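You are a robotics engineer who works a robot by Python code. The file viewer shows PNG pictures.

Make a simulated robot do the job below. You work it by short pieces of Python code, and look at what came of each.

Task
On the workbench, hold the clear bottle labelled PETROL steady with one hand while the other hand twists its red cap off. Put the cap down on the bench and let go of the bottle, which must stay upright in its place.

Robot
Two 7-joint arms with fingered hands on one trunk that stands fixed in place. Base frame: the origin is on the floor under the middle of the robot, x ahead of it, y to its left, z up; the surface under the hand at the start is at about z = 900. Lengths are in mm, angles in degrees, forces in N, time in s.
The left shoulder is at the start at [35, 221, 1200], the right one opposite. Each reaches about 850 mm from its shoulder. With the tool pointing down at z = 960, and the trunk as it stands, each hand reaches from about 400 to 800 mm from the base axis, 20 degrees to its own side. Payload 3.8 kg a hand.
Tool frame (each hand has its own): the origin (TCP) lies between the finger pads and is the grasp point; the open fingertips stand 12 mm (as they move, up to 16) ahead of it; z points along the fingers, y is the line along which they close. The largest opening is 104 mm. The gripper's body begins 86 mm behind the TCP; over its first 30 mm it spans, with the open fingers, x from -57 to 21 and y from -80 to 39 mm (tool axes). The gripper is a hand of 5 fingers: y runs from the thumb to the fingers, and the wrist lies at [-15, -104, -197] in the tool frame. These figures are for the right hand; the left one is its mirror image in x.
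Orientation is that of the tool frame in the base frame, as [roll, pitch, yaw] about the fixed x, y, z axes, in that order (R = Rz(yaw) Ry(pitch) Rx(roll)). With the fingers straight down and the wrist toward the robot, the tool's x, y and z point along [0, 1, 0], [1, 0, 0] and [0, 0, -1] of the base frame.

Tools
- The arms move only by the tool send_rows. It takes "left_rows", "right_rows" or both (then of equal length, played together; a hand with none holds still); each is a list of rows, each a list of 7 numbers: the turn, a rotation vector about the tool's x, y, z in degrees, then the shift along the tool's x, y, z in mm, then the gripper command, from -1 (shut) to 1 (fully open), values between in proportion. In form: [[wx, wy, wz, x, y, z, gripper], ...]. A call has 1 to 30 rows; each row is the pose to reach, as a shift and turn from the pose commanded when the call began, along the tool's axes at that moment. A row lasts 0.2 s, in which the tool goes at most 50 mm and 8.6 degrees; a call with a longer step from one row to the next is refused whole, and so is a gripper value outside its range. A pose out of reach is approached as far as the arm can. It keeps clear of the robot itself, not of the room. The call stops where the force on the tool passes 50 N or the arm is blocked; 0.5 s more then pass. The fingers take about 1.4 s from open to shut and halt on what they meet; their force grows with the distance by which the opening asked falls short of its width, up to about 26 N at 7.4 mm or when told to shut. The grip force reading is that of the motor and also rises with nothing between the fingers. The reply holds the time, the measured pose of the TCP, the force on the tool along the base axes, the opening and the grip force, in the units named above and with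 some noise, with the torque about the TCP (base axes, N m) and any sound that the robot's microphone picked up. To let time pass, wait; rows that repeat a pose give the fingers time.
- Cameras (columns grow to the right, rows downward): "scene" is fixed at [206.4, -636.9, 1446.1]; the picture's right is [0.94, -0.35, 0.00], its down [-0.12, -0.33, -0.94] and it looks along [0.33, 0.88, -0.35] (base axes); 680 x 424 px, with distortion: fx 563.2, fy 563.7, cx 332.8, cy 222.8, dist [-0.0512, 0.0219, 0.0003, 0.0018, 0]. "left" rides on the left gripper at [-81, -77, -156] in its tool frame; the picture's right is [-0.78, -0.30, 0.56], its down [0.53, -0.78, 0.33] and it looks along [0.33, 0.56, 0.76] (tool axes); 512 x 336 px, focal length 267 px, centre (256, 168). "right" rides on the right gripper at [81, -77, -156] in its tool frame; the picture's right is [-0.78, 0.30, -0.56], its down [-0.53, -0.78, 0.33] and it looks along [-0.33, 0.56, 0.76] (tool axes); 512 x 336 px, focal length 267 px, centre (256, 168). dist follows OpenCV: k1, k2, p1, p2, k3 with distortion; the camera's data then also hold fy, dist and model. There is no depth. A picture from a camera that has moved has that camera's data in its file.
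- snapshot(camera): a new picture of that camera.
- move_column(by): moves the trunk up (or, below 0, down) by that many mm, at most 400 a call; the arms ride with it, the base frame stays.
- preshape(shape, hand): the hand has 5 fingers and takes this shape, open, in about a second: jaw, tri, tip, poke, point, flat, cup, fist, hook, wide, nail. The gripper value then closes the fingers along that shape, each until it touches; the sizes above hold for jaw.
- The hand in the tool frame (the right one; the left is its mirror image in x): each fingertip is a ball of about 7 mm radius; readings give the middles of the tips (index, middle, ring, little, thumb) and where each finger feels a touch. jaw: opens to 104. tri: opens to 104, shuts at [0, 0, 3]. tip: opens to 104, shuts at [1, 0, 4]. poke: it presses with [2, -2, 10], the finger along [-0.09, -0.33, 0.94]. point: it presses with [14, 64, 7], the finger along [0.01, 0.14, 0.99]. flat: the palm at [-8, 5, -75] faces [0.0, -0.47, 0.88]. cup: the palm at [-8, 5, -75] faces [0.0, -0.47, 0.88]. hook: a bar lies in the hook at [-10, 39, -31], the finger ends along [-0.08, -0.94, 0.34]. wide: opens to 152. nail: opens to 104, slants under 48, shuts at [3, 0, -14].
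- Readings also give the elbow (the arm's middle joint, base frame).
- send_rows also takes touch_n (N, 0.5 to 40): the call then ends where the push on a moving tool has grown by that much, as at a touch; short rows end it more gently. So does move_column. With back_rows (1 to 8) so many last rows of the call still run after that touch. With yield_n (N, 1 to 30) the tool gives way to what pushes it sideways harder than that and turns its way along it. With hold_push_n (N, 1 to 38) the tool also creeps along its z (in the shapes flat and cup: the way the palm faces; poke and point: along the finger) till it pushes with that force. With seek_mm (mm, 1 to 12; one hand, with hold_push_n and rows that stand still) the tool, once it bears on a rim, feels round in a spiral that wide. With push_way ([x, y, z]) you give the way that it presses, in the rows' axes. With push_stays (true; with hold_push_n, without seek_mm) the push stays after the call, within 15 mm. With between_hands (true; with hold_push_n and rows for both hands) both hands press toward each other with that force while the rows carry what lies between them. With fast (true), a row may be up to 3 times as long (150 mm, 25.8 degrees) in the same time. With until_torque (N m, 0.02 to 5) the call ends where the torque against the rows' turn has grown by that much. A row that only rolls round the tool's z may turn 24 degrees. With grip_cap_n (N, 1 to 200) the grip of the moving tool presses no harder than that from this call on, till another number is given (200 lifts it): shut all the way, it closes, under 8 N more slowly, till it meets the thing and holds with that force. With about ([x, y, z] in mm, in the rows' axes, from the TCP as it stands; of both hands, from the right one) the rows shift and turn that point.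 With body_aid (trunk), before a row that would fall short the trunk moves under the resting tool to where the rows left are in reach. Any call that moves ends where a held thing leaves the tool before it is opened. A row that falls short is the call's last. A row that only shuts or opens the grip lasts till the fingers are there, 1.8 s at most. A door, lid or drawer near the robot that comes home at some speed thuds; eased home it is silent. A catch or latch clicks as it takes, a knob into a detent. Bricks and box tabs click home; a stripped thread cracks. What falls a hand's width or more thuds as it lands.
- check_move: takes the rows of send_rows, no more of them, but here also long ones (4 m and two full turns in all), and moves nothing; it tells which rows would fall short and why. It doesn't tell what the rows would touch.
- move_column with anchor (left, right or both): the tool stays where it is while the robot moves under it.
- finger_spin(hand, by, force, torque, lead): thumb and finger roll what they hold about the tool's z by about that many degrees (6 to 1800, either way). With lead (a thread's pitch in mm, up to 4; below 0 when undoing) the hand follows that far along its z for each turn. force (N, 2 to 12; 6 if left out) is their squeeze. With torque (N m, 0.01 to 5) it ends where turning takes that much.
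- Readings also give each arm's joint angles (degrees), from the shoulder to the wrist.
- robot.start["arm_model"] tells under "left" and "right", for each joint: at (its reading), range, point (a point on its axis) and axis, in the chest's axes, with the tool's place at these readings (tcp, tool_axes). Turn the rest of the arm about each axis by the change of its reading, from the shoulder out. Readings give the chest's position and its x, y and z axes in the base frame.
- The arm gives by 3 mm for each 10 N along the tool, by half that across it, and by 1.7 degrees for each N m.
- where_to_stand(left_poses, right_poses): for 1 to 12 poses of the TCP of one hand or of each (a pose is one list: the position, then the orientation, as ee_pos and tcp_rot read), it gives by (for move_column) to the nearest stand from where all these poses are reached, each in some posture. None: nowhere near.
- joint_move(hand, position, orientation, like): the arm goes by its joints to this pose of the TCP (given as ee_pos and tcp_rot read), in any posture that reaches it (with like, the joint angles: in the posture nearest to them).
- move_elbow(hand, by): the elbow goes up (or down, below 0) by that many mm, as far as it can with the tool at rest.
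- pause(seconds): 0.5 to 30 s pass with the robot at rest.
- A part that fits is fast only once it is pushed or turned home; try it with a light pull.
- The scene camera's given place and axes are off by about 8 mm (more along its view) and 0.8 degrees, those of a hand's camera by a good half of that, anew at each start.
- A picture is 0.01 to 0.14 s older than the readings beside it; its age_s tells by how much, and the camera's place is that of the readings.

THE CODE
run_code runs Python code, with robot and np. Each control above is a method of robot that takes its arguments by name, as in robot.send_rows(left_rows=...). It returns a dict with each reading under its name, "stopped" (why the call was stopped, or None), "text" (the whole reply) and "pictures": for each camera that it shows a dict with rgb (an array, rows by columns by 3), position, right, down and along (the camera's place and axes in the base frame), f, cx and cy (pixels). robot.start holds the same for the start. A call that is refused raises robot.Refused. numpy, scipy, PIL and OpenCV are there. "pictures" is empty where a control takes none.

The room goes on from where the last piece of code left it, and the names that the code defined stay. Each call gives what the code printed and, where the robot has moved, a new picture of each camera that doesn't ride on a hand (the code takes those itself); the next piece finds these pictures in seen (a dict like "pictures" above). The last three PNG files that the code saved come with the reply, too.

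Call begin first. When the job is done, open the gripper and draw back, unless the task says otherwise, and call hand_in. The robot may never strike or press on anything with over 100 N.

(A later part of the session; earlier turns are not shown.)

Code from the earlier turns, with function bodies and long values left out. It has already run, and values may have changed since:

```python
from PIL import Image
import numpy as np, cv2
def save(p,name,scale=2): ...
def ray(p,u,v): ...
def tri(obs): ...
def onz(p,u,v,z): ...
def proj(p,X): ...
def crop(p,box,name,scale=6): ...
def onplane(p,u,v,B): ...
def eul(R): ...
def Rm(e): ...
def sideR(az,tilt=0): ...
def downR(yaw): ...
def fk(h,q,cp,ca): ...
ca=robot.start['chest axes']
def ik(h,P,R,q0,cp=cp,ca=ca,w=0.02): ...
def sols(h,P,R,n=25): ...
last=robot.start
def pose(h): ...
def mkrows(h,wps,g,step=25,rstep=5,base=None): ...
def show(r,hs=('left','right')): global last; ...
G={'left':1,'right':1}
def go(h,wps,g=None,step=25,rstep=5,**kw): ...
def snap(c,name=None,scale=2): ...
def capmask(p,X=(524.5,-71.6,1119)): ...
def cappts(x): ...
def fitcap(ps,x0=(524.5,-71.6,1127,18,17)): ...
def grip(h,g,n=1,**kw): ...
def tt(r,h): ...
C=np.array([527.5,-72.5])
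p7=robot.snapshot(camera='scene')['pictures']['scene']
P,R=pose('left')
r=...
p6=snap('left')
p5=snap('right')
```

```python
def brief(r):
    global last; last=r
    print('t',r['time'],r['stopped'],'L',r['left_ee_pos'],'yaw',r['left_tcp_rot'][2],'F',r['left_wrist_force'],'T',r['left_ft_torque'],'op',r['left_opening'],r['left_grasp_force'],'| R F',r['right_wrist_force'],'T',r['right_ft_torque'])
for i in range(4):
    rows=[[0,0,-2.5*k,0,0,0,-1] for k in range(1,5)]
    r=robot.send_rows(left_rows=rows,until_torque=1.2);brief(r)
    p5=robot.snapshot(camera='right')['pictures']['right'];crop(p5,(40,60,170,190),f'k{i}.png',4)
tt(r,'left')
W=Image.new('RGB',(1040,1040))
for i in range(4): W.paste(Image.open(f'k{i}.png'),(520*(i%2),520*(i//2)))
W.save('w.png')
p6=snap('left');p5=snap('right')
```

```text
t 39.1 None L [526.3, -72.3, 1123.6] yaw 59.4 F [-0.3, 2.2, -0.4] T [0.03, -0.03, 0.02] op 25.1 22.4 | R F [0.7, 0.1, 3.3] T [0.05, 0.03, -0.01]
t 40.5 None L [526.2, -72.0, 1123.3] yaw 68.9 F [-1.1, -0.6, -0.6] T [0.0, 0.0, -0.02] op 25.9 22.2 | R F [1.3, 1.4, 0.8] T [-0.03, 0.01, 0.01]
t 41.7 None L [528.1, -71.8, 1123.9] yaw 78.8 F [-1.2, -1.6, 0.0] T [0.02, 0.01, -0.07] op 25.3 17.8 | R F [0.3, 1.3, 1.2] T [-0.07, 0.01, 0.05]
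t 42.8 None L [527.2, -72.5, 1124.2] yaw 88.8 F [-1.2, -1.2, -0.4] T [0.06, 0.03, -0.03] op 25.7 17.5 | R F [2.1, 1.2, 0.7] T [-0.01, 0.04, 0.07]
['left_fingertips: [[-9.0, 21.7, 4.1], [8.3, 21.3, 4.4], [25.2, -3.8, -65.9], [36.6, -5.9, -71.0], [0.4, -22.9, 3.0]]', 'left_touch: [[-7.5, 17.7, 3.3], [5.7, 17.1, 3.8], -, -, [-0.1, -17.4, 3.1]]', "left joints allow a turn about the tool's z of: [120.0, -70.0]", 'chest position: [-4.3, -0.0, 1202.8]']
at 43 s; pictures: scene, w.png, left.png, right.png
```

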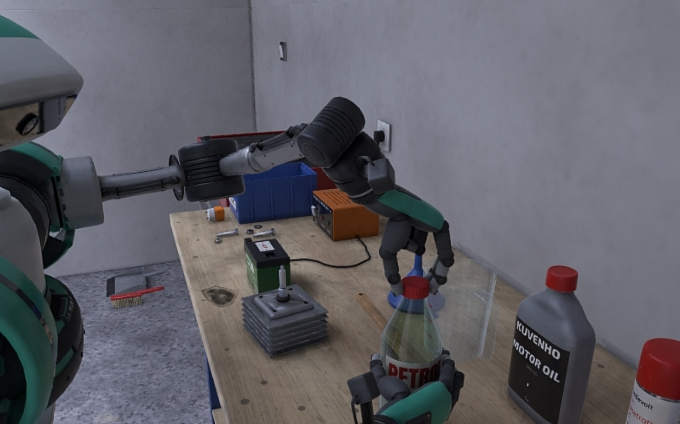

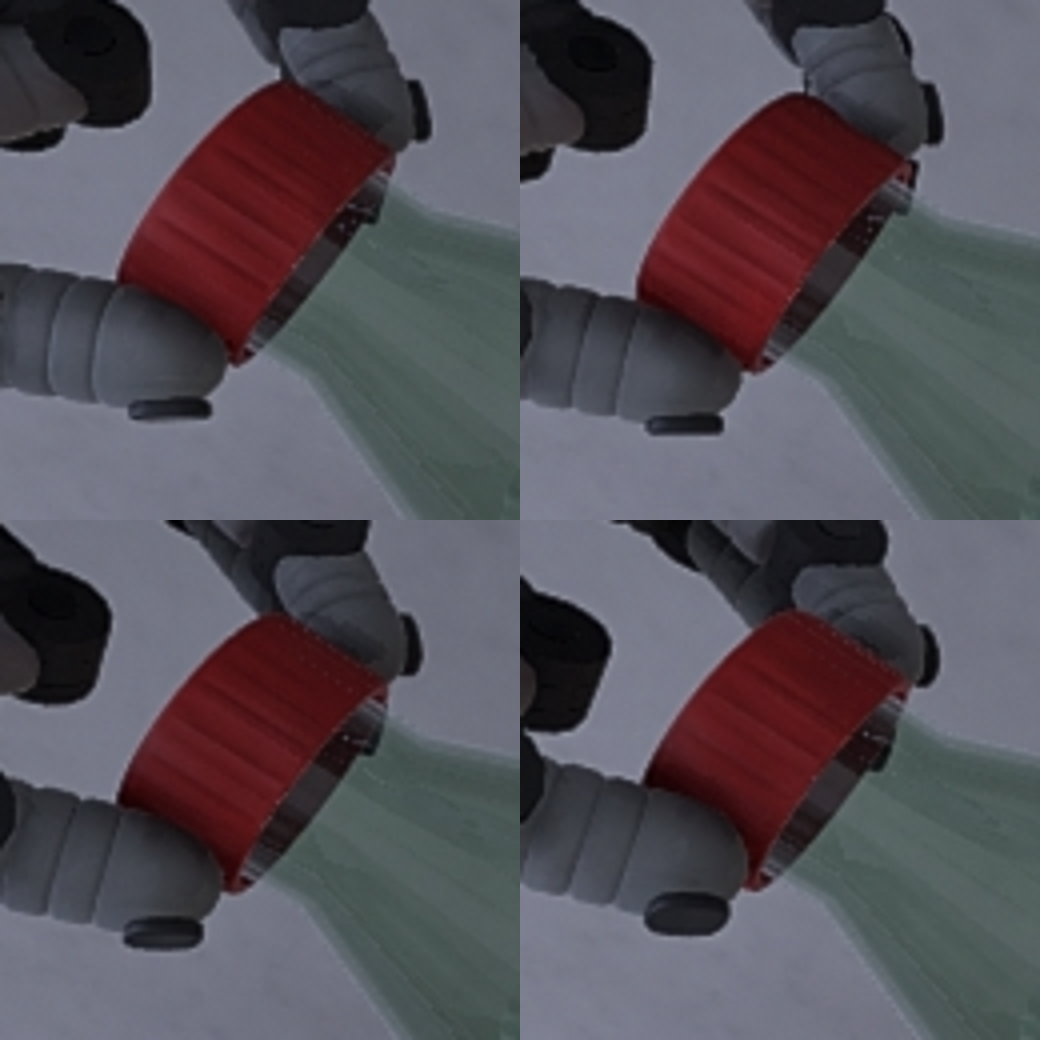

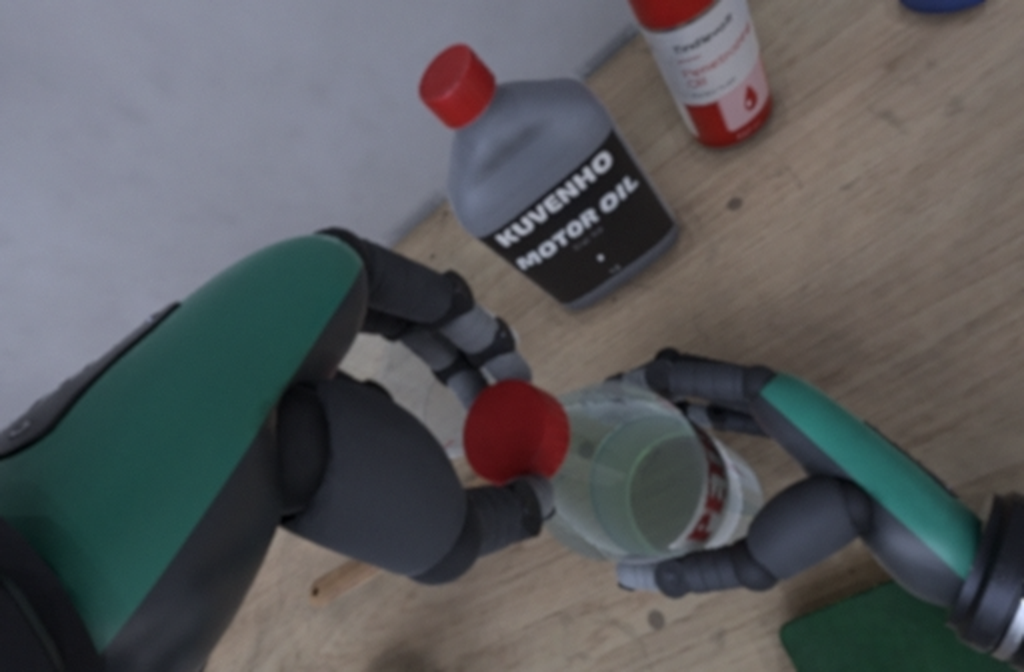

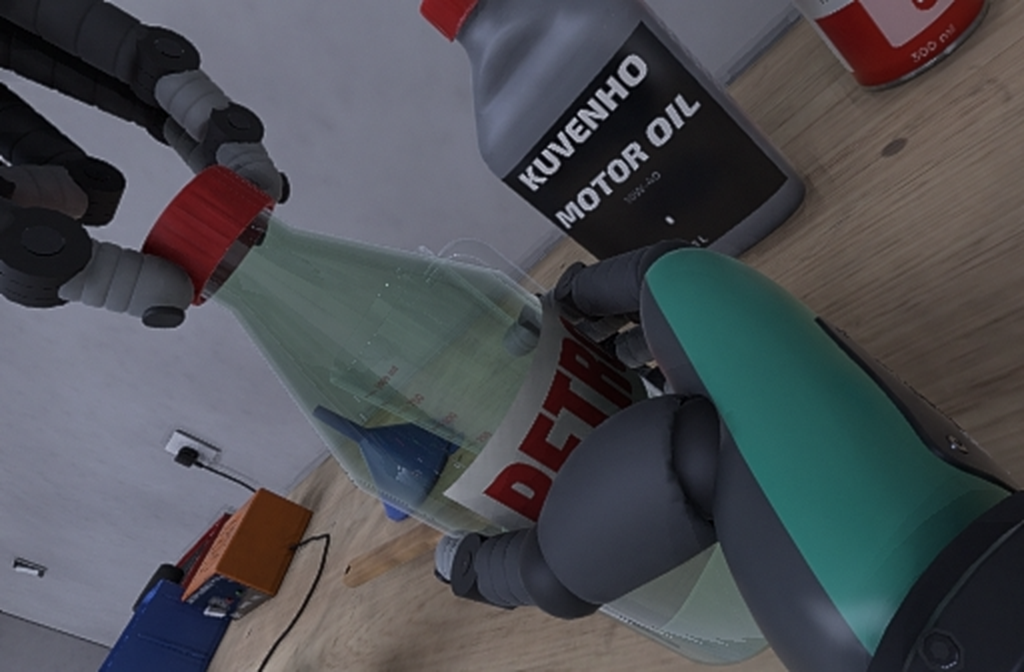

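```python
def twist(deg,rise_per_turn=3.0,step=5,**kw):
    n=int(np.ceil(abs(deg)/step))
    rows=[[0,0,-deg*k/n,0,0,-rise_per_turn*deg*k/n/360,G['left']] for k in range(1,n+1)]
    t=robot.check_move(left_rows=rows)['text'];assert t.startswith('every row'),t
    r=robot.send_rows(left_rows=rows,**kw);brief(r);return r
def mean():
    r=robot.pause(seconds=0.6);global last;last=r
    print('  mean',[x for x in r['text'].split('\n') if 'mean' in x or 'wrist_force' in x],r['left_ee_pos']);return r
r=twist(35,until_torque=0.4,grip_cap_n=14)
mean()
r=robot.send_rows(left_rows=[[0,0,0,0,0,-0.5*k,-1] for k in range(1,6)],touch_n=4);brief(r);mean()
p5=snap('right')
```

```text
t 44.7 None L [527.2, -72.9, 1124.8] yaw 124.3 F [-1.9, -0.4, -1.2] T [0.0, 0.01, -0.02] op 27.9 10.4 | R F [-0.2, 0.5, 0.6] T [-0.01, 0.05, 0.07]
  mean ['left_wrist_force: [-0.9, -0.5, -2.0]', 'left_mean force: [-1.04, -0.41, -0.25]', 'right_wrist_force: [1.2, 1.0, 1.7]', 'right_mean force: [0.71, 0.67, 0.47]'] [527.1, -72.7, 1124.9]
t 46.8 None L [527.0, -72.4, 1126.0] yaw 124.1 F [-0.9, -1.8, -4.5] T [-0.02, 0.01, 0.0] op 26.5 14.2 | R F [0.9, 0.8, 1.6] T [-0.03, 0.0, 0.05]
  mean ['left_wrist_force: [-0.9, -2.0, -3.7]', 'left_mean force: [-1.02, -1.05, -4.19]', 'right_wrist_force: [1.4, 0.5, 1.3]', 'right_mean force: [1.02, 1.22, 1.79]'] [527.1, -72.5, 1126.0]
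at 47 s; pictures: scene, right.png
```

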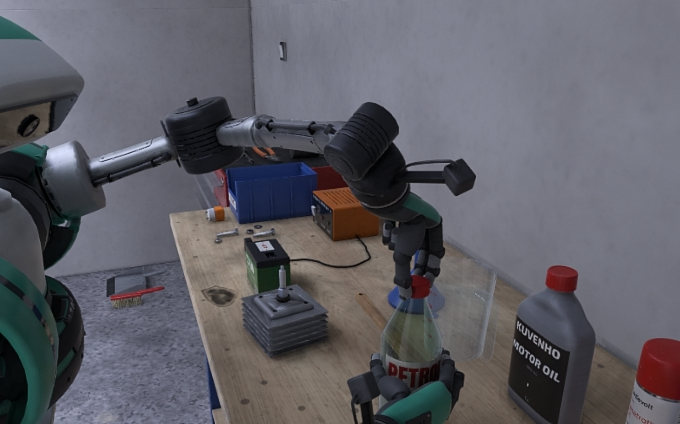

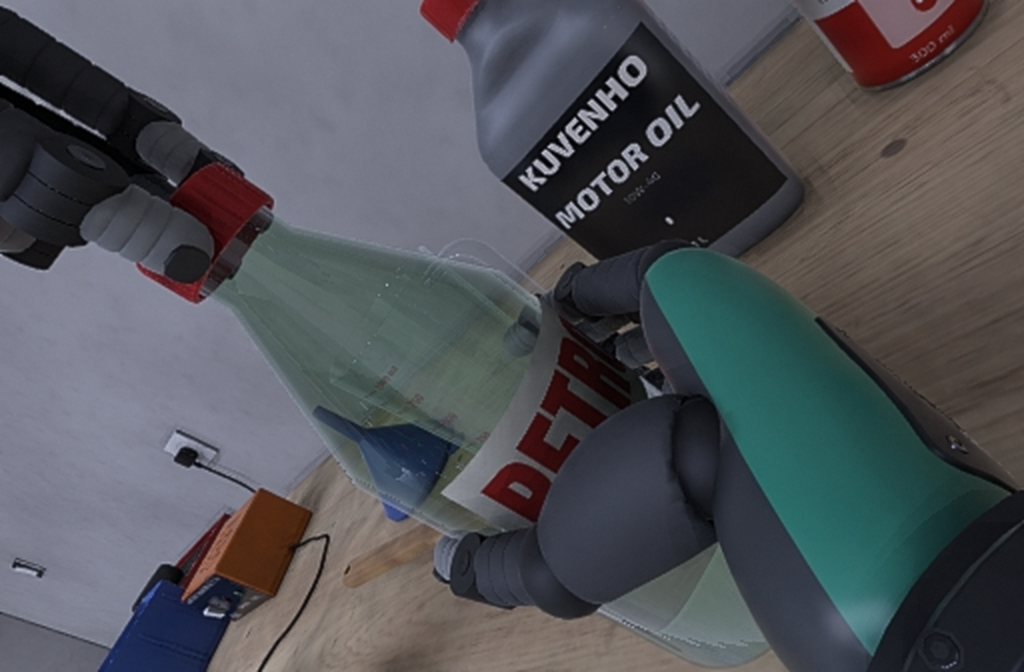

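```python
def rewind(zt,Cxy,yaw=15):
    grip('left',0.15)
    r=go('left',[([*Cxy,zt],downR(yaw))],rstep=6)
    P,_=pose('left')
    if np.linalg.norm(P-[*Cxy,zt])>1.0: r=go('left',[([*Cxy,zt],downR(yaw))])
    grip('left',-0.15)
    r=grip('left',-1,4,grip_cap_n=12);brief(r);tt(r,'left')
r=robot.send_rows(left_rows=[[0,0,0,0,0,2.3,-1]]*2);brief(r)
C=np.array([526.5,-72.5])
rewind(1125,C)
p5=snap('right');p6=snap('left')
```

```text
t 48.2 None L [526.3, -70.9, 1124.8] yaw 124.0 F [-0.5, -1.0, -3.4] T [-0.05, 0.02, -0.01] op 26.6 14.3 | R F [1.3, 2.8, 2.2] T [-0.09, 0.02, 0.03]
t 49.9 stopped None
left pos [525.1, -70.8, 1126.6] rot [-179.7, 0.2, 124.0] F [-0.5, 0.1, 0.5] T [0.01, -0.01, -0.03] open 58.7 grip 0.0 q [111.7, -0.6, -88.7, 72.5, 69.4, -105.4, 101.3] elb [315.7, 191.2, 1285.2]
t 54.3 stopped None
left pos [529.7, -73.4, 1124.4] rot [-179.9, -0.3, 15.0] F [-0.9, -1.0, 0.1] T [0.01, -0.01, 0.0] open 58.7 grip 0.0 q [97.4, 16.5, -72.2, 74.2, 97.5, -72.9, -17.4] elb [321.6, 277.6, 1221.7]
right pos [528.4, -65.6, 1010.6] rot [82.5, -89.8, 172.4] F [1.3, 0.0, 0.0] T [-0.14, -0.16, 0.0] open 67.4 grip 20.2 q [5.3, 19.8, -10.4, 112.0, -107.9, 26.7, -138.6] elb [66.7, -316.4, 923.7]
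t 54.9 stopped None
left pos [525.8, -74.6, 1124.0] rot [-179.9, 0.1, 15.0] F [0.4, -0.4, 0.1] T [0.02, -0.02, 0.0] open 58.7 grip 0.1 q [97.2, 16.7, -72.1, 74.6, 97.8, -73.2, -16.9] elb [325.1, 275.8, 1217.4]
right pos [528.4, -65.7, 1010.6] rot [82.5, -89.8, 172.4] F [0.6, -0.1, 0.9] T [-0.1, -0.16, 0.03] open 67.4 grip 20.1 q [5.3, 19.8, -10.4, 112.0, -107.9, 26.7, -138.6] elb [66.7, -316.4, 923.7]
t 56.3 stopped None
left pos [525.3, -74.2, 1124.7] rot [180.0, 0.3, 15.0] F [0.5, -0.6, 0.3] T [0.0, 0.01, 0.0] open 43.6 grip 0.0 q [97.1, 16.9, -72.0, 74.9, 97.9, -73.1, -16.9] elb [320.6, 278.4, 1216.5]
t 58.0 stopped None
left pos [525.3, -74.5, 1124.6] rot [179.9, 0.3, 15.1] F [-1.2, -2.0, -0.6] T [-0.02, 0.0, 0.03] open 29.1 grip 12.0 q [97.1, 16.9, -72.0, 74.9, 97.9, -73.0, -16.8] elb [320.6, 278.4, 1216.5]
t 58.0 None L [525.3, -74.5, 1124.6] yaw 15.1 F [-1.2, -2.0, -0.6] T [-0.02, 0.0, 0.03] op 29.1 12.0 | R F [-0.5, 2.5, 0.2] T [-0.06, -0.05, -0.01]
['left_mean force: [-0.16, -0.87, -0.12]', 'left_fingertips: [[-8.5, 19.7, 3.7], [9.2, 20.7, 3.9], [24.5, -6.9, -63.1], [35.9, -7.1, -68.9], [-0.5, -23.1, 4.0]]', 'left_touch: [[-7.1, 15.5, 3.9], [7.6, 17.8, 4.3], -, -, [1.4, -17.9, 3.6]]', "left joints allow a turn about the tool's z of: [50.0, -150.0]", 'chest position: [-4.1, 0.1, 1202.5]']
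at 58 s; pictures: scene, right.png, left.png
```

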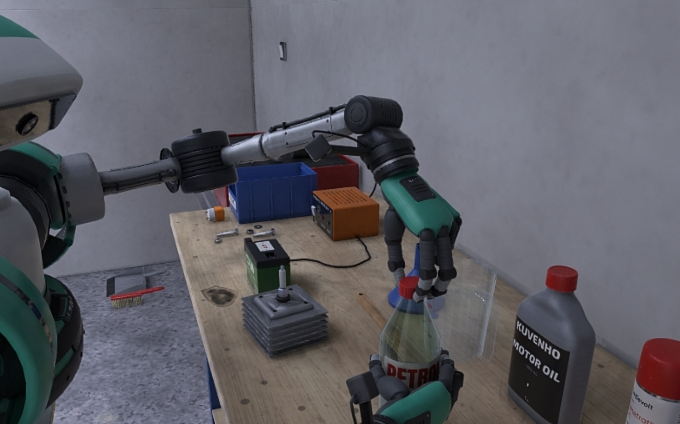

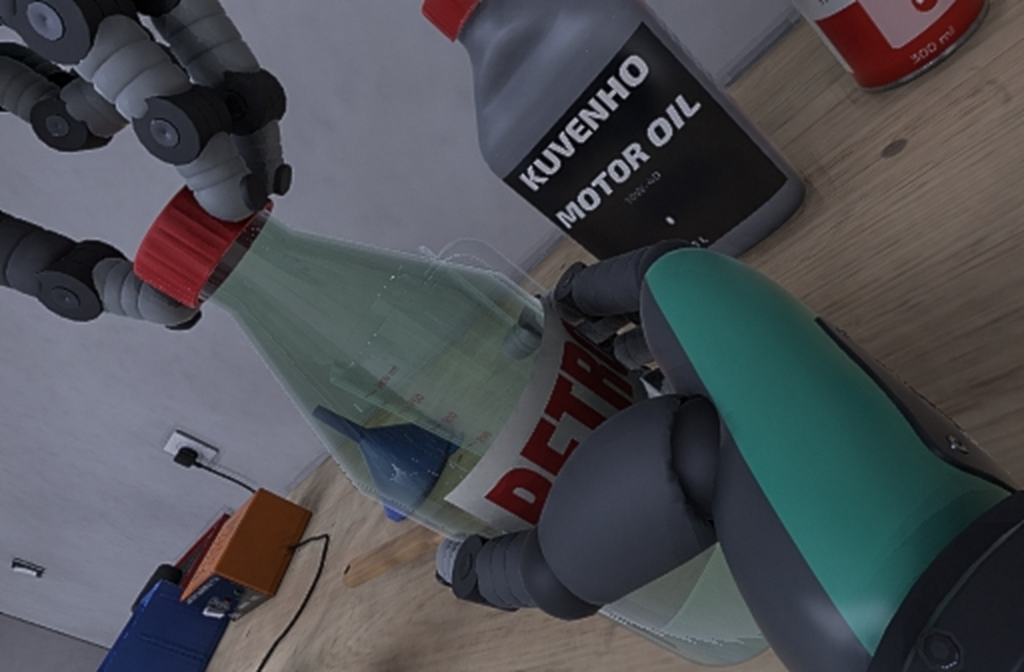

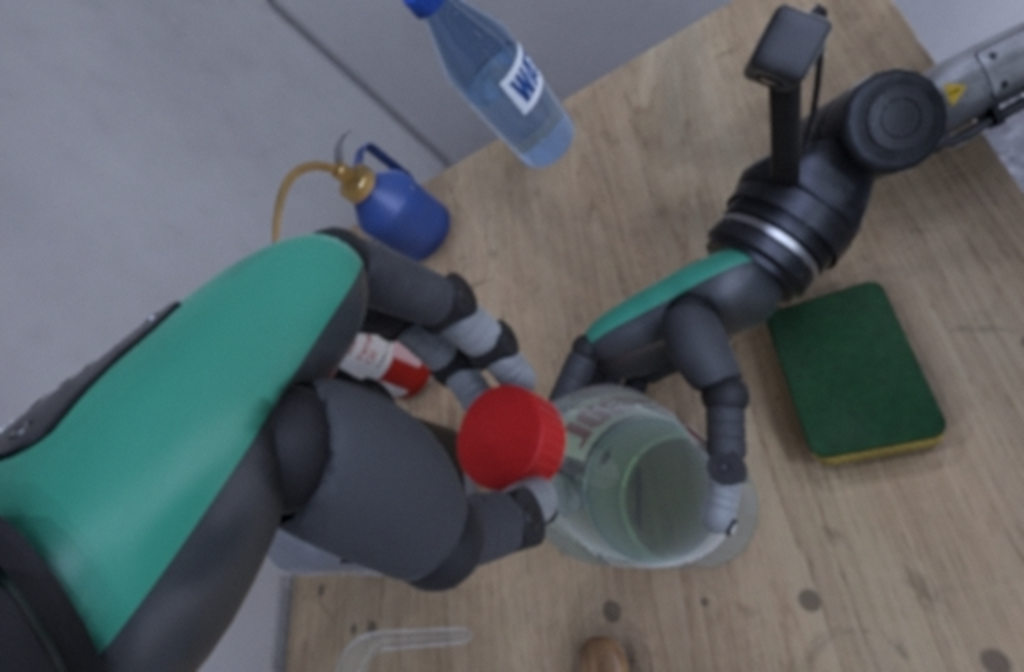

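```python
r=twist(50,until_torque=0.4,about=[0,-1.5,0])
r=twist(55,until_torque=0.4,about=[0,-1.5,0])
mean()
r=robot.send_rows(left_rows=[[0,0,0,0,0,-0.5*k,-1] for k in range(1,6)],touch_n=4);brief(r);mean()
p5=snap('right')
```

```text
t 60.5 None L [525.4, -72.1, 1124.9] yaw 64.8 F [0.1, -1.7, 1.3] T [-0.03, 0.01, -0.04] op 29.0 11.9 | R F [-0.2, 2.8, 0.4] T [-0.06, -0.16, 0.06]
t 63.1 None L [526.7, -71.4, 1123.9] yaw 120.2 F [0.7, -2.0, 1.8] T [-0.06, 0.05, -0.06] op 29.2 12.1 | R F [1.0, 2.8, -0.2] T [-0.15, -0.13, 0.03]
  mean ['left_wrist_force: [-0.3, -3.0, 1.6]', 'left_mean force: [0.24, -2.66, 0.92]', 'right_wrist_force: [-0.2, 2.6, 0.4]', 'right_mean force: [-1.11, 2.54, -0.03]'] [526.9, -71.3, 1123.8]
t 64.8 None L [524.5, -72.0, 1125.6] yaw 120.3 F [1.9, -2.6, -3.1] T [-0.01, 0.04, 0.0] op 29.3 11.9 | R F [-2.1, 2.5, 0.9] T [-0.2, -0.15, 0.04]
  mean ['left_wrist_force: [0.3, -2.8, -3.1]', 'left_mean force: [1.01, -1.88, -2.65]', 'right_wrist_force: [-1.4, 1.8, 0.7]', 'right_mean force: [-1.72, 2.11, 0.13]'] [528.4, -72.3, 1126.2]
at 65 s; pictures: scene, right.png
```

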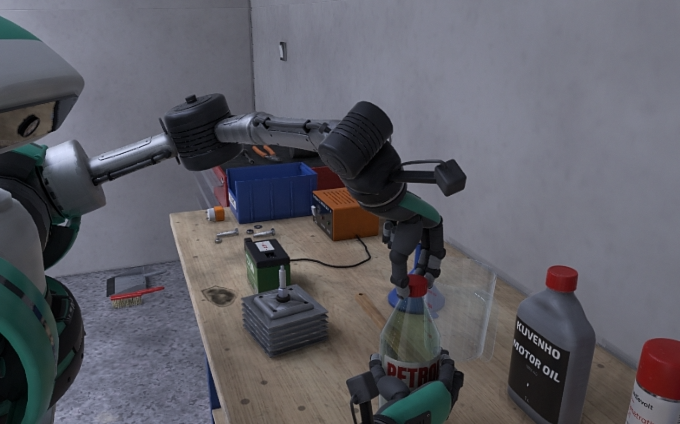

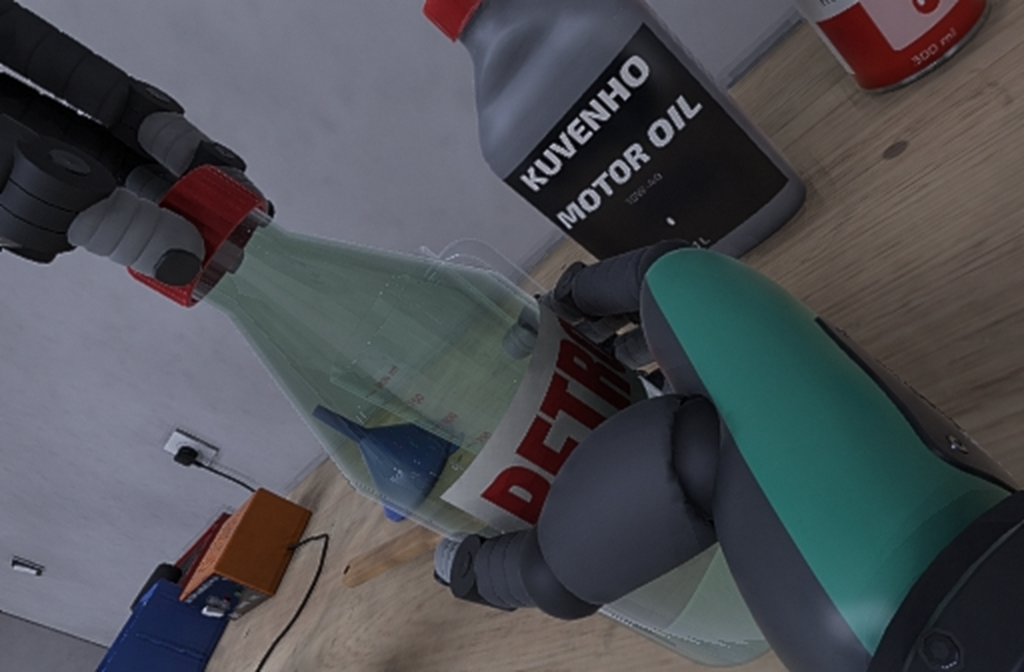

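```python
def captool():
    ft=np.array(last['left_fingertips']);a,b,c=ft[0,:2],ft[1,:2],ft[4,:2]
    return [float((a[0]+b[0])/4+c[0]/2), float(((a[1]+b[1])/2+1.6+c[1])/2),0.]
def stroke(zt):
    r=robot.send_rows(left_rows=[[0,0,0,0,0,1.8,-1]]*2);brief(r)
    grip('left',0.15)
    r=go('left',[([*C,zt],downR(15))],rstep=6)
    P,_=pose('left')
    if np.linalg.norm(P-[*C,zt])>2.5: r=go('left',[(P+0.6*(np.array([*C,zt])-P),downR(15))])
    grip('left',-0.15)
    r=grip('left',-1,4,grip_cap_n=12);brief(r);tt(r,'left')
    ab=captool();print('about',ab)
    r=twist(105,until_torque=0.4,about=[0,0.5*ab[1],0],rise_per_turn=4)
    mean()
    r=robot.send_rows(left_rows=[[0,0,0,0,0,-0.5*k,-1] for k in range(1,6)],touch_n=4);brief(r);mean()
stroke(1126)
p5=snap('right')
```

```text
t 65.9 None L [527.9, -72.6, 1125.9] yaw 120.1 F [0.7, -1.8, -0.3] T [0.0, 0.01, -0.05] op 29.3 12.3 | R F [-1.1, 3.1, 0.5] T [-0.11, -0.16, 0.02]
t 67.5 stopped None
left pos [525.8, -72.3, 1125.0] rot [-179.8, -0.1, 120.2] F [0.5, 0.9, -0.2] T [0.01, 0.02, -0.02] open 59.4 grip 0.0 q [112.4, 0.9, -89.4, 74.7, 70.0, -103.1, 98.8] elb [315.5, 196.1, 1284.5]
t 71.5 stopped None
left pos [525.5, -70.1, 1125.5] rot [179.9, -0.2, 15.0] F [0.8, 0.0, -0.1] T [0.02, -0.02, -0.03] open 59.6 grip 0.1 q [97.8, 17.5, -72.7, 75.2, 98.6, -72.5, -17.3] elb [323.9, 281.4, 1221.8]
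right pos [527.3, -65.7, 1009.8] rot [-60.2, -89.9, -44.9] F [-0.1, 1.6, -0.6] T [0.0, -0.05, 0.0] open 66.5 grip 20.1 q [5.2, 19.7, -10.4, 112.0, -108.0, 26.6, -138.3] elb [67.2, -313.3, 925.2]
t 72.1 stopped None
left pos [526.5, -72.6, 1126.6] rot [-179.9, 0.3, 15.0] F [0.4, -0.6, -0.5] T [0.01, -0.02, -0.03] open 59.6 grip 0.0 q [97.9, 16.9, -72.7, 74.2, 98.9, -73.1, -17.5] elb [322.2, 277.9, 1223.6]
right pos [527.2, -65.8, 1009.8] rot [-60.2, -89.9, -44.9] F [-0.9, 0.7, 0.6] T [0.01, -0.05, 0.01] open 66.5 grip 20.0 q [5.2, 19.7, -10.4, 112.0, -108.0, 26.6, -138.3] elb [67.2, -313.3, 925.2]
t 73.4 stopped None
left pos [526.5, -72.5, 1126.3] rot [-179.9, 0.3, 15.0] F [-0.4, 0.7, -1.1] T [-0.01, -0.02, 0.01] open 44.3 grip 0.0 q [97.9, 16.9, -72.7, 74.2, 98.8, -73.0, -17.4] elb [322.2, 277.9, 1223.6]
t 75.3 stopped None
left pos [526.6, -72.7, 1126.2] rot [-179.9, 0.3, 15.0] F [1.1, -1.2, 0.4] T [-0.02, 0.01, -0.01] open 31.0 grip 7.9 q [97.9, 16.9, -72.7, 74.2, 98.8, -73.0, -17.5] elb [322.2, 277.9, 1223.6]
t 75.3 None L [526.6, -72.7, 1126.2] yaw 15.0 F [1.1, -1.2, 0.4] T [-0.02, 0.01, -0.01] op 31.0 7.9 | R F [-1.8, 0.7, -0.3] T [-0.06, -0.09, 0.0]
['left_mean force: [0.58, -0.42, 0.1]', 'left_fingertips: [[-9.5, 24.6, 3.7], [8.9, 22.2, 5.1], [25.1, -7.0, -63.7], [35.4, -8.0, -68.5], [0.2, -22.3, 2.7]]', 'left_touch: [[-7.6, 19.8, 4.7], [5.5, 17.8, 4.1], -, -, [-1.9, -15.3, 3.0]]', "left joints allow a turn about the tool's z of: [50.0, -150.0]", 'chest position: [-4.3, 0.8, 1203.6]']
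about [-0.049999999999999906, 1.3499999999999996, 0.0]
t 79.9 None L [525.8, -72.4, 1127.3] yaw 120.0 F [-2.3, -1.1, 0.8] T [0.01, 0.01, -0.04] op 31.4 11.9 | R F [2.8, 2.1, 1.2] T [-0.1, 0.06, 0.13]
  mean ['left_wrist_force: [-1.9, -0.9, 0.3]', 'left_mean force: [-2.13, -1.49, 0.31]', 'right_wrist_force: [2.7, 2.4, 0.4]', 'right_mean force: [2.2, 1.48, 1.47]'] [525.8, -72.5, 1127.4]
t 82.0 stopped in row 5 (left hand): the force on the tool changed by as much as was asked; the commanded pose now lies on the row's line, as far along as the tool got L [526.7, -74.2, 1129.1] yaw 119.9 F [-1.0, 0.1, -2.6] T [0.02, 0.05, -0.04] op 30.8 11.9 | R F [0.3, 0.3, 2.0] T [-0.06, 0.08, 0.03]
  mean ['left_wrist_force: [-0.5, -0.2, -1.6]', 'left_mean force: [-0.75, -0.17, -2.15]', 'right_wrist_force: [0.4, -0.1, 2.7]', 'right_mean force: [0.21, 0.37, 2.09]'] [526.7, -74.1, 1129.1]
at 83 s; pictures: scene, right.png
```

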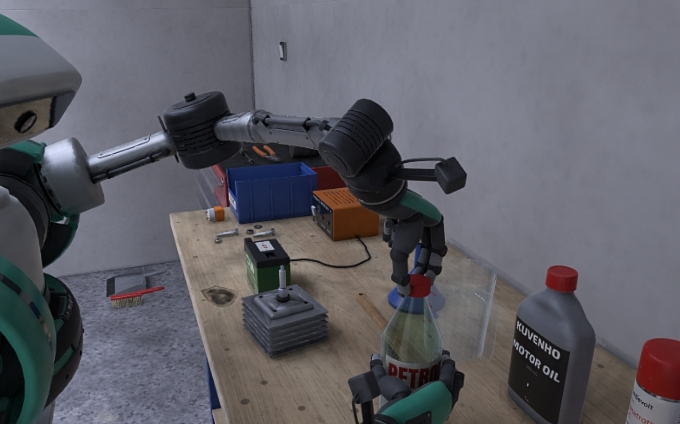

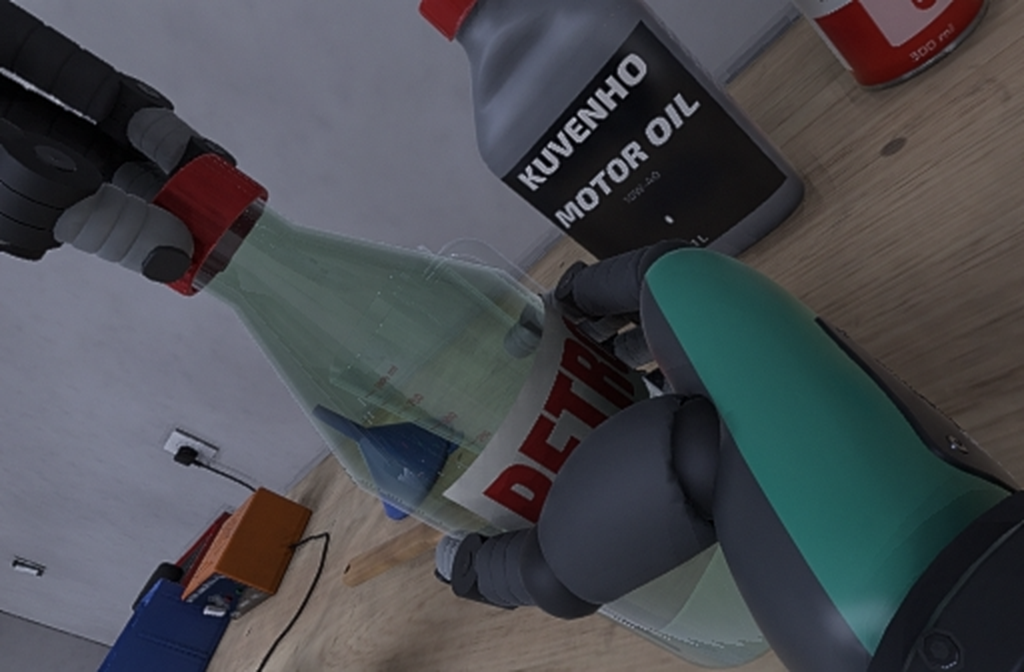

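```python
stroke(1127)
p5=snap('right')
```

```text
t 83.4 None L [526.0, -73.3, 1128.0] yaw 120.0 F [-1.7, -0.3, 1.8] T [-0.02, -0.02, -0.01] op 31.0 11.7 | R F [1.3, 1.5, 1.6] T [-0.06, 0.13, -0.01]
t 85.2 stopped None
left pos [526.1, -72.9, 1126.0] rot [-179.8, -0.1, 120.0] F [0.3, 0.2, 0.1] T [-0.01, -0.03, -0.01] open 58.3 grip 0.1 q [112.0, 0.4, -89.6, 74.1, 69.8, -102.8, 98.5] elb [312.8, 195.0, 1286.5]
t 89.5 stopped None
left pos [526.9, -73.9, 1127.4] rot [-179.9, -0.2, 15.1] F [-0.1, -0.2, -0.1] T [0.0, 0.0, 0.01] open 58.3 grip 0.0 q [97.8, 16.6, -72.2, 74.3, 98.0, -73.2, -17.2] elb [324.0, 279.3, 1222.4]
right pos [527.6, -66.4, 1010.7] rot [-82.5, -89.8, -22.5] F [-0.8, -0.7, -1.0] T [-0.02, -0.03, -0.05] open 67.5 grip 19.8 q [5.3, 19.7, -10.3, 112.1, -108.4, 27.0, -137.8] elb [65.2, -316.5, 922.3]
t 90.6 stopped None
left pos [527.0, -73.9, 1127.2] rot [-179.8, -0.2, 15.1] F [-0.3, 0.5, 0.2] T [0.01, -0.01, 0.01] open 41.4 grip 0.1 q [97.8, 16.6, -72.2, 74.4, 98.0, -73.2, -17.1] elb [324.0, 279.3, 1222.4]
t 92.4 stopped None
left pos [527.2, -74.2, 1127.1] rot [-179.9, -0.2, 15.1] F [-0.6, -1.1, -0.3] T [-0.03, -0.04, -0.03] open 30.6 grip 11.8 q [97.8, 16.6, -72.2, 74.4, 98.0, -73.2, -17.1] elb [324.0, 279.3, 1222.4]
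t 92.4 None L [527.2, -74.2, 1127.1] yaw 15.1 F [-0.6, -1.1, -0.3] T [-0.03, -0.04, -0.03] op 30.6 11.8 | R F [-0.1, 0.8, -1.1] T [-0.12, -0.15, -0.02]
['left_mean force: [0.61, -0.6, 0.07]', 'left_fingertips: [[-9.7, 23.0, 4.7], [8.8, 22.4, 4.2], [25.9, -7.0, -61.9], [35.9, -7.8, -68.0], [0.1, -22.1, 2.8]]', 'left_touch: [[-7.2, 18.2, 3.8], [7.0, 18.4, 4.0], -, -, [-1.0, -16.9, 3.0]]', "left joints allow a turn about the tool's z of: [50.0, -150.0]", 'chest position: [-5.0, -0.6, 1203.7]']
about [-0.17499999999999966, 1.0999999999999996, 0.0]
t 97.1 None L [526.7, -74.1, 1129.6] yaw 119.9 F [-0.4, -0.1, 0.2] T [0.0, 0.03, -0.02] op 29.8 7.7 | R F [-0.9, 0.7, -0.1] T [-0.17, -0.07, 0.04]
  mean ['left_wrist_force: [0.4, -1.9, 1.0]', 'left_mean force: [0.2, -0.88, 0.3]', 'right_wrist_force: [0.7, 1.2, -0.9]', 'right_mean force: [0.37, 0.98, -1.04]'] [526.9, -75.4, 1130.8]
t 98.9 None L [527.4, -73.6, 1131.2] yaw 119.7 F [-0.6, 0.0, -0.6] T [0.01, -0.02, 0.01] op 29.8 8.8 | R F [-0.2, 1.5, -1.8] T [-0.09, -0.07, -0.01]
  mean ['left_wrist_force: [-1.0, -1.7, 0.4]', 'left_mean force: [-0.04, -1.23, -0.81]', 'right_wrist_force: [-0.2, 1.3, -0.9]', 'right_mean force: [0.81, 1.42, -1.33]'] [527.5, -73.8, 1131.2]
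at 100 s; pictures: scene, right.png
```

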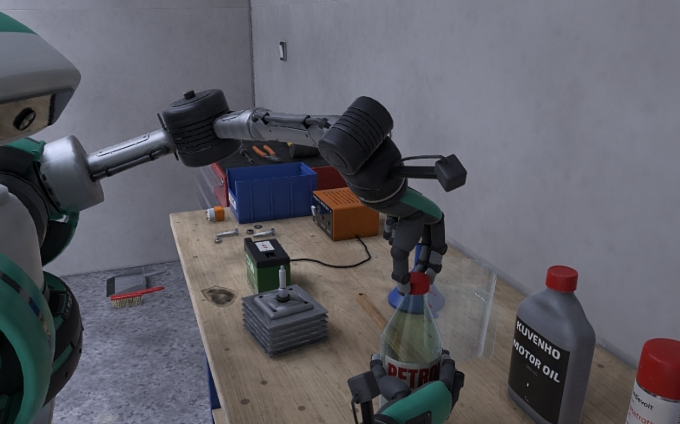

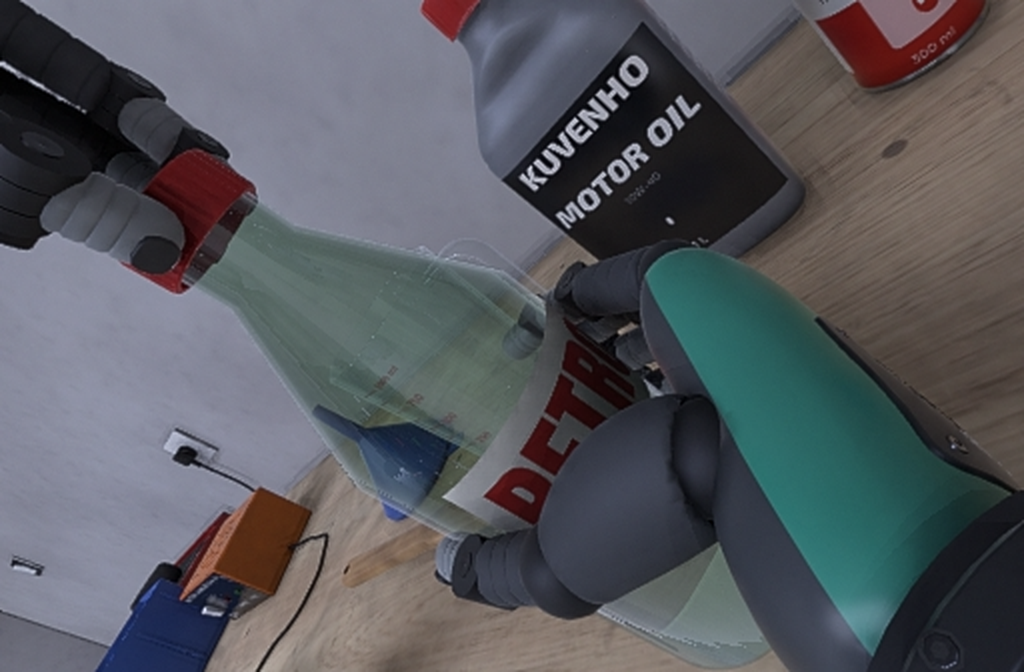

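```python
r=robot.send_rows(left_rows=[[0,0,0,0,0,-0.7*k,-1] for k in range(1,8)],touch_n=4);brief(r);mean();tt(r,'left')
p5=snap('right')
```

```text
t 101.2 None L [527.2, -75.3, 1135.2] yaw 119.7 F [-0.3, -1.4, -0.6] T [-0.01, -0.04, 0.02] op 29.7 8.1 | R F [0.0, 0.1, -1.5] T [-0.07, -0.05, -0.01]
  mean ['left_wrist_force: [-0.4, -1.2, -0.3]', 'left_mean force: [-0.17, -0.85, -0.2]', 'right_wrist_force: [1.1, 0.5, -1.7]', 'right_mean force: [0.59, 0.43, -0.79]'] [527.3, -75.4, 1135.2]
['left_fingertips: [[-9.4, 22.1, 3.1], [8.8, 22.4, 4.2], [24.7, -4.2, -64.5], [36.5, -6.5, -69.7], [1.1, -22.8, 3.0]]', 'left_touch: [[-8.0, 17.3, 3.8], [7.4, 16.8, 4.4], -, -, [0.0, -17.5, 2.9]]', "left joints allow a turn about the tool's z of: [150.0, -40.0]", 'chest position: [-4.7, -0.8, 1207.5]']
at 102 s; pictures: scene, right.png
```

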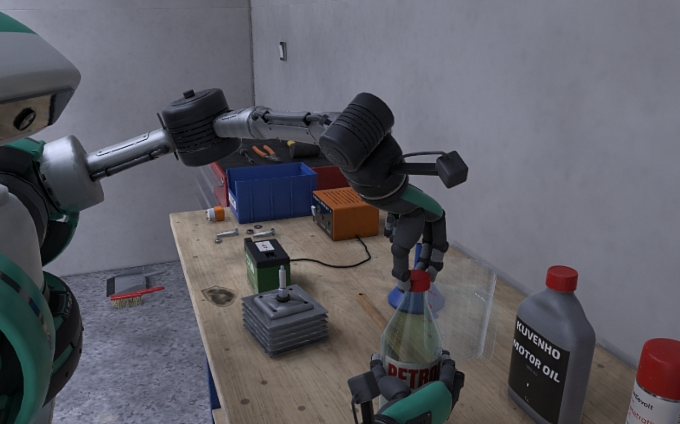

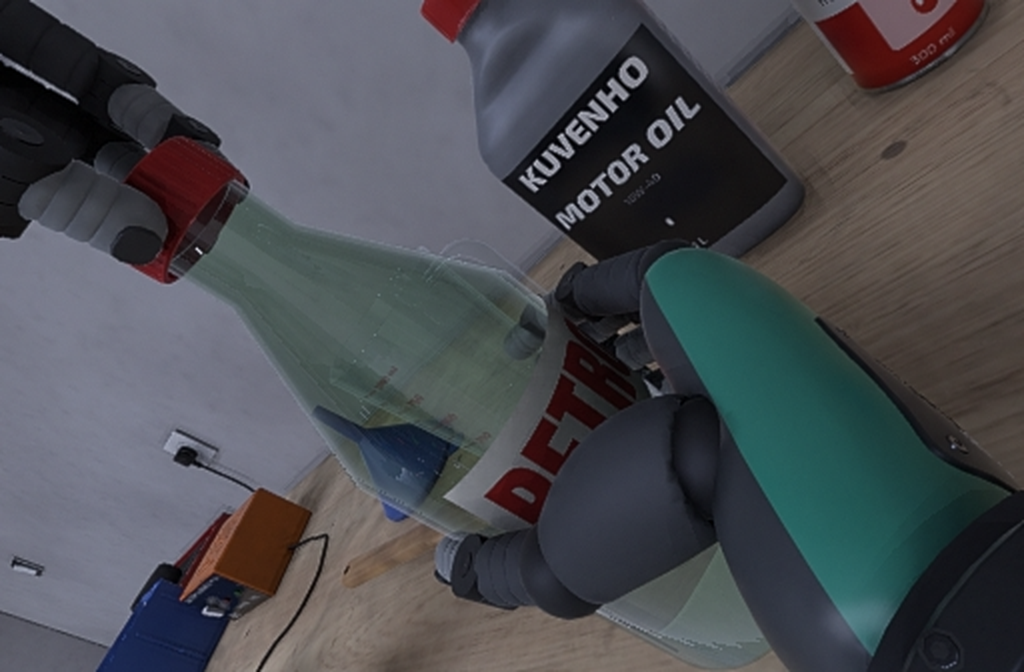

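```python
r=robot.send_rows(left_rows=[[0,0,0,0,0,-z,-1] for z in [1.5,3,4.5,6,8,10,13,17,22,28,35]],touch_n=4);brief(r);tt(r,'left')
p5=snap('right')
if r['stopped'] is None:
    r=go('left',[([480,55,1170],downR(70))],step=12,rstep=4);tt(r,'left')
    p6=snap('left')
    cpn=np.array(r['chest position'])
    q=r['left_joint angles']
    for z in [1100,1030,970,912]:
        q,e=ik('left',np.array([480,55,z]),downR(70),q,cp=cpn);print(z,q,e,np.array(fk('left',q,cpn,ca)[2])[[3,5]])
```

```text
t 104.8 None L [526.3, -75.7, 1171.4] yaw 119.7 F [-1.2, 0.1, -0.3] T [0.03, 0.03, 0.04] op 29.5 8.4 | R F [-0.8, 0.0, -1.0] T [-0.14, -0.13, 0.0]
['left_fingertips: [[-9.4, 22.1, 3.1], [8.8, 22.4, 4.2], [24.7, -4.2, -64.5], [36.5, -6.5, -69.7], [-0.6, -22.9, 3.4]]', 'left_touch: [[-8.4, 16.8, 4.1], [7.6, 16.6, 3.1], -, -, [-1.8, -18.0, 2.8]]', "left joints allow a turn about the tool's z of: [150.0, -40.0]", 'chest position: [-4.6, -0.8, 1207.5]']
t 107.9 stopped None
left pos [480.3, 56.8, 1171.1] rot [179.7, 0.1, 70.2] F [0.2, -1.4, 0.5] T [0.02, 0.03, 0.0] open 30.8 grip 7.9 q [108.4, 42.1, -77.5, 110.4, 78.9, -82.2, 49.9] elb [262.1, 395.8, 1267.2]
right pos [527.6, -66.2, 1011.0] rot [-78.4, -89.9, -26.7] F [0.6, 0.3, 0.3] T [-0.03, -0.03, 0.05] open 65.8 grip 19.3 q [5.2, 19.9, -10.7, 111.2, -106.9, 26.4, -139.5] elb [63.6, -311.4, 928.8]
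['left_fingertips: [[-9.4, 22.1, 3.1], [8.8, 22.4, 4.2], [24.7, -4.2, -64.5], [36.5, -6.5, -69.7], [1.2, -22.6, 3.2]]', 'left_touch: [[-6.8, 16.9, 4.2], [7.4, 16.6, 3.8], -, -, [-1.2, -17.4, 3.1]]', "left joints allow a turn about the tool's z of: [130.0, -140.0]", 'chest position: [-7.5, -0.3, 1210.2]']
1100 [102.2  44.1 -82.3 115.   70.9 -76.3  53.3] 0.002612986667728102 [[ 259.8  403.1 1239.5]
 [ 386.9  104.8 1297.3]]
1030 [ 95.8  45.3 -87.3 117.4  61.7 -70.6  56.8] 0.0027144611438692655 [[ 258.4  407.6 1211.3]
 [ 386.9  104.8 1227.3]]
970 [ 90.1  45.2 -91.5 117.   53.3 -65.8  59.7] 0.002327133398962077 [[ 257.8  407.2 1186.6]
 [ 386.9  104.8 1167.3]]
912 [ 84.4  44.1 -95.2 114.6  45.1 -61.1  62.5] 0.002225233650902937 [[ 257.6  403.1 1162. ]
 [ 386.9  104.8 1109.3]]
at 108 s; pictures: scene, right.png, left.png
```

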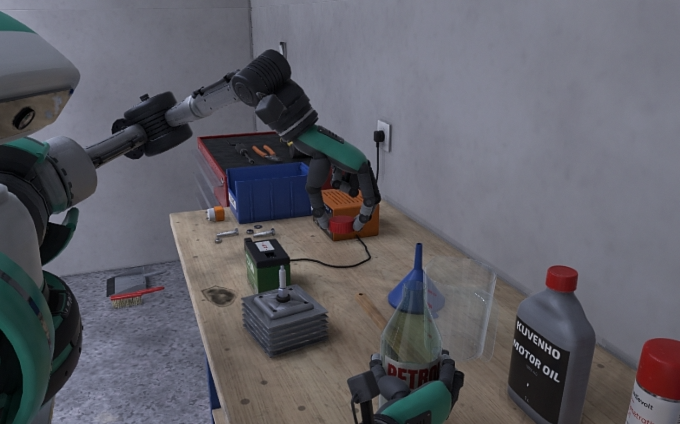

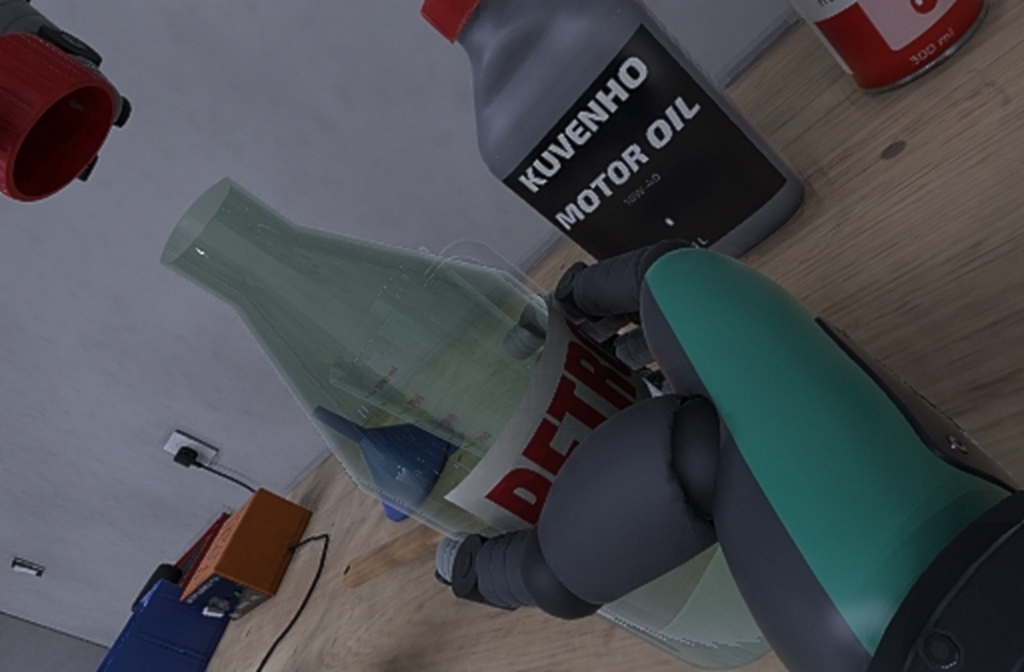

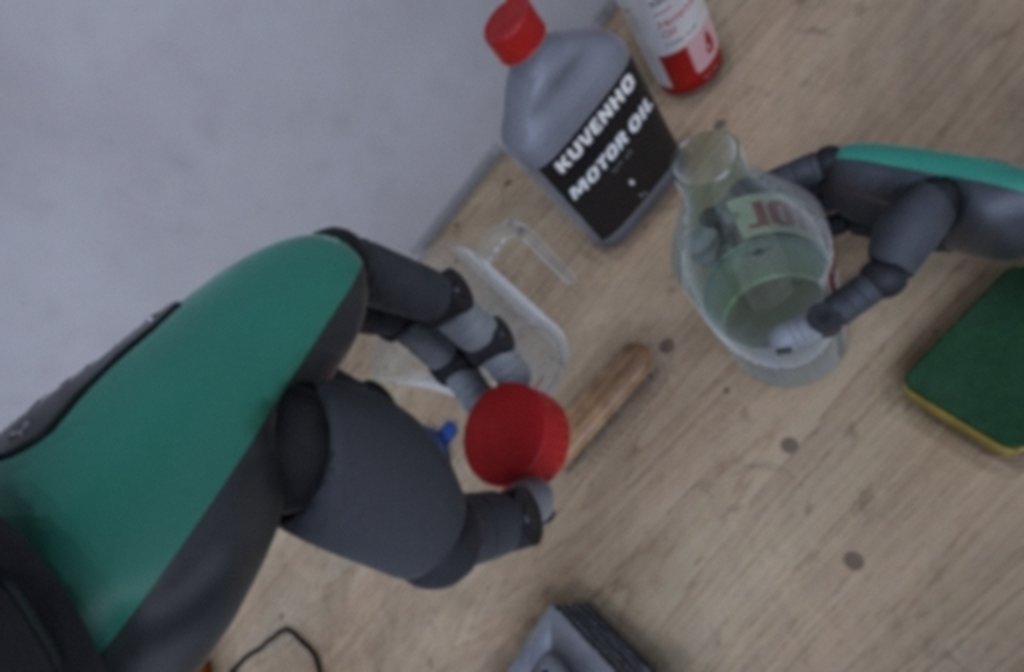

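```python
print(onz(p6,295,302,900),onz(p6,277,304,965))
r=go('left',[([480,55,1060],downR(70))],step=15)
r=go('left',[([480,55,950],downR(70))],step=8,touch_n=5);tt(r,'left')
p6=snap('left');p5=snap('right')
```

```text
[500.6 181.6 900. ] [497.9 178.2 965. ]
t 110.0 stopped None
left pos [478.1, 53.1, 1056.8] rot [-179.6, 0.1, 70.3] F [-0.3, -0.6, -0.1] T [-0.01, -0.03, 0.0] open 29.8 grip 8.1 q [98.6, 44.7, -85.2, 117.1, 66.0, -73.6, 56.1] elb [261.2, 406.0, 1217.3]
right pos [527.4, -66.1, 1010.9] rot [-126.8, -89.9, 21.8] F [0.7, -0.8, -0.9] T [-0.12, -0.14, 0.0] open 65.7 grip 19.7 q [5.2, 19.8, -10.6, 111.5, -107.4, 26.6, -138.9] elb [65.9, -315.2, 927.9]
t 114.8 stopped None
left pos [480.2, 57.0, 950.8] rot [179.8, 0.0, 69.8] F [0.4, 0.4, -0.3] T [0.0, 0.0, 0.02] open 29.9 grip 8.4 q [89.3, 45.7, -93.5, 117.2, 51.3, -63.8, 60.7] elb [256.8, 408.6, 1176.5]
right pos [527.4, -66.2, 1010.8] rot [-126.8, -89.9, 21.8] F [-0.9, 0.8, 0.2] T [-0.09, -0.02, -0.02] open 66.3 grip 20.3 q [5.2, 19.9, -10.6, 111.5, -107.4, 26.6, -138.9] elb [65.9, -315.2, 927.9]
['left_fingertips: [[-9.4, 22.1, 3.1], [8.8, 22.4, 4.2], [24.7, -4.2, -64.5], [36.5, -6.5, -69.7], [0.5, -23.6, 2.9]]', 'left_touch: [[-8.2, 17.6, 3.7], [7.3, 17.2, 3.8], -, -, [-1.7, -16.8, 2.9]]', "left joints allow a turn about the tool's z of: [200.0, -130.0]", 'chest position: [-4.2, 0.7, 1207.0]']
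at 115 s; pictures: scene, left.png, right.png
```

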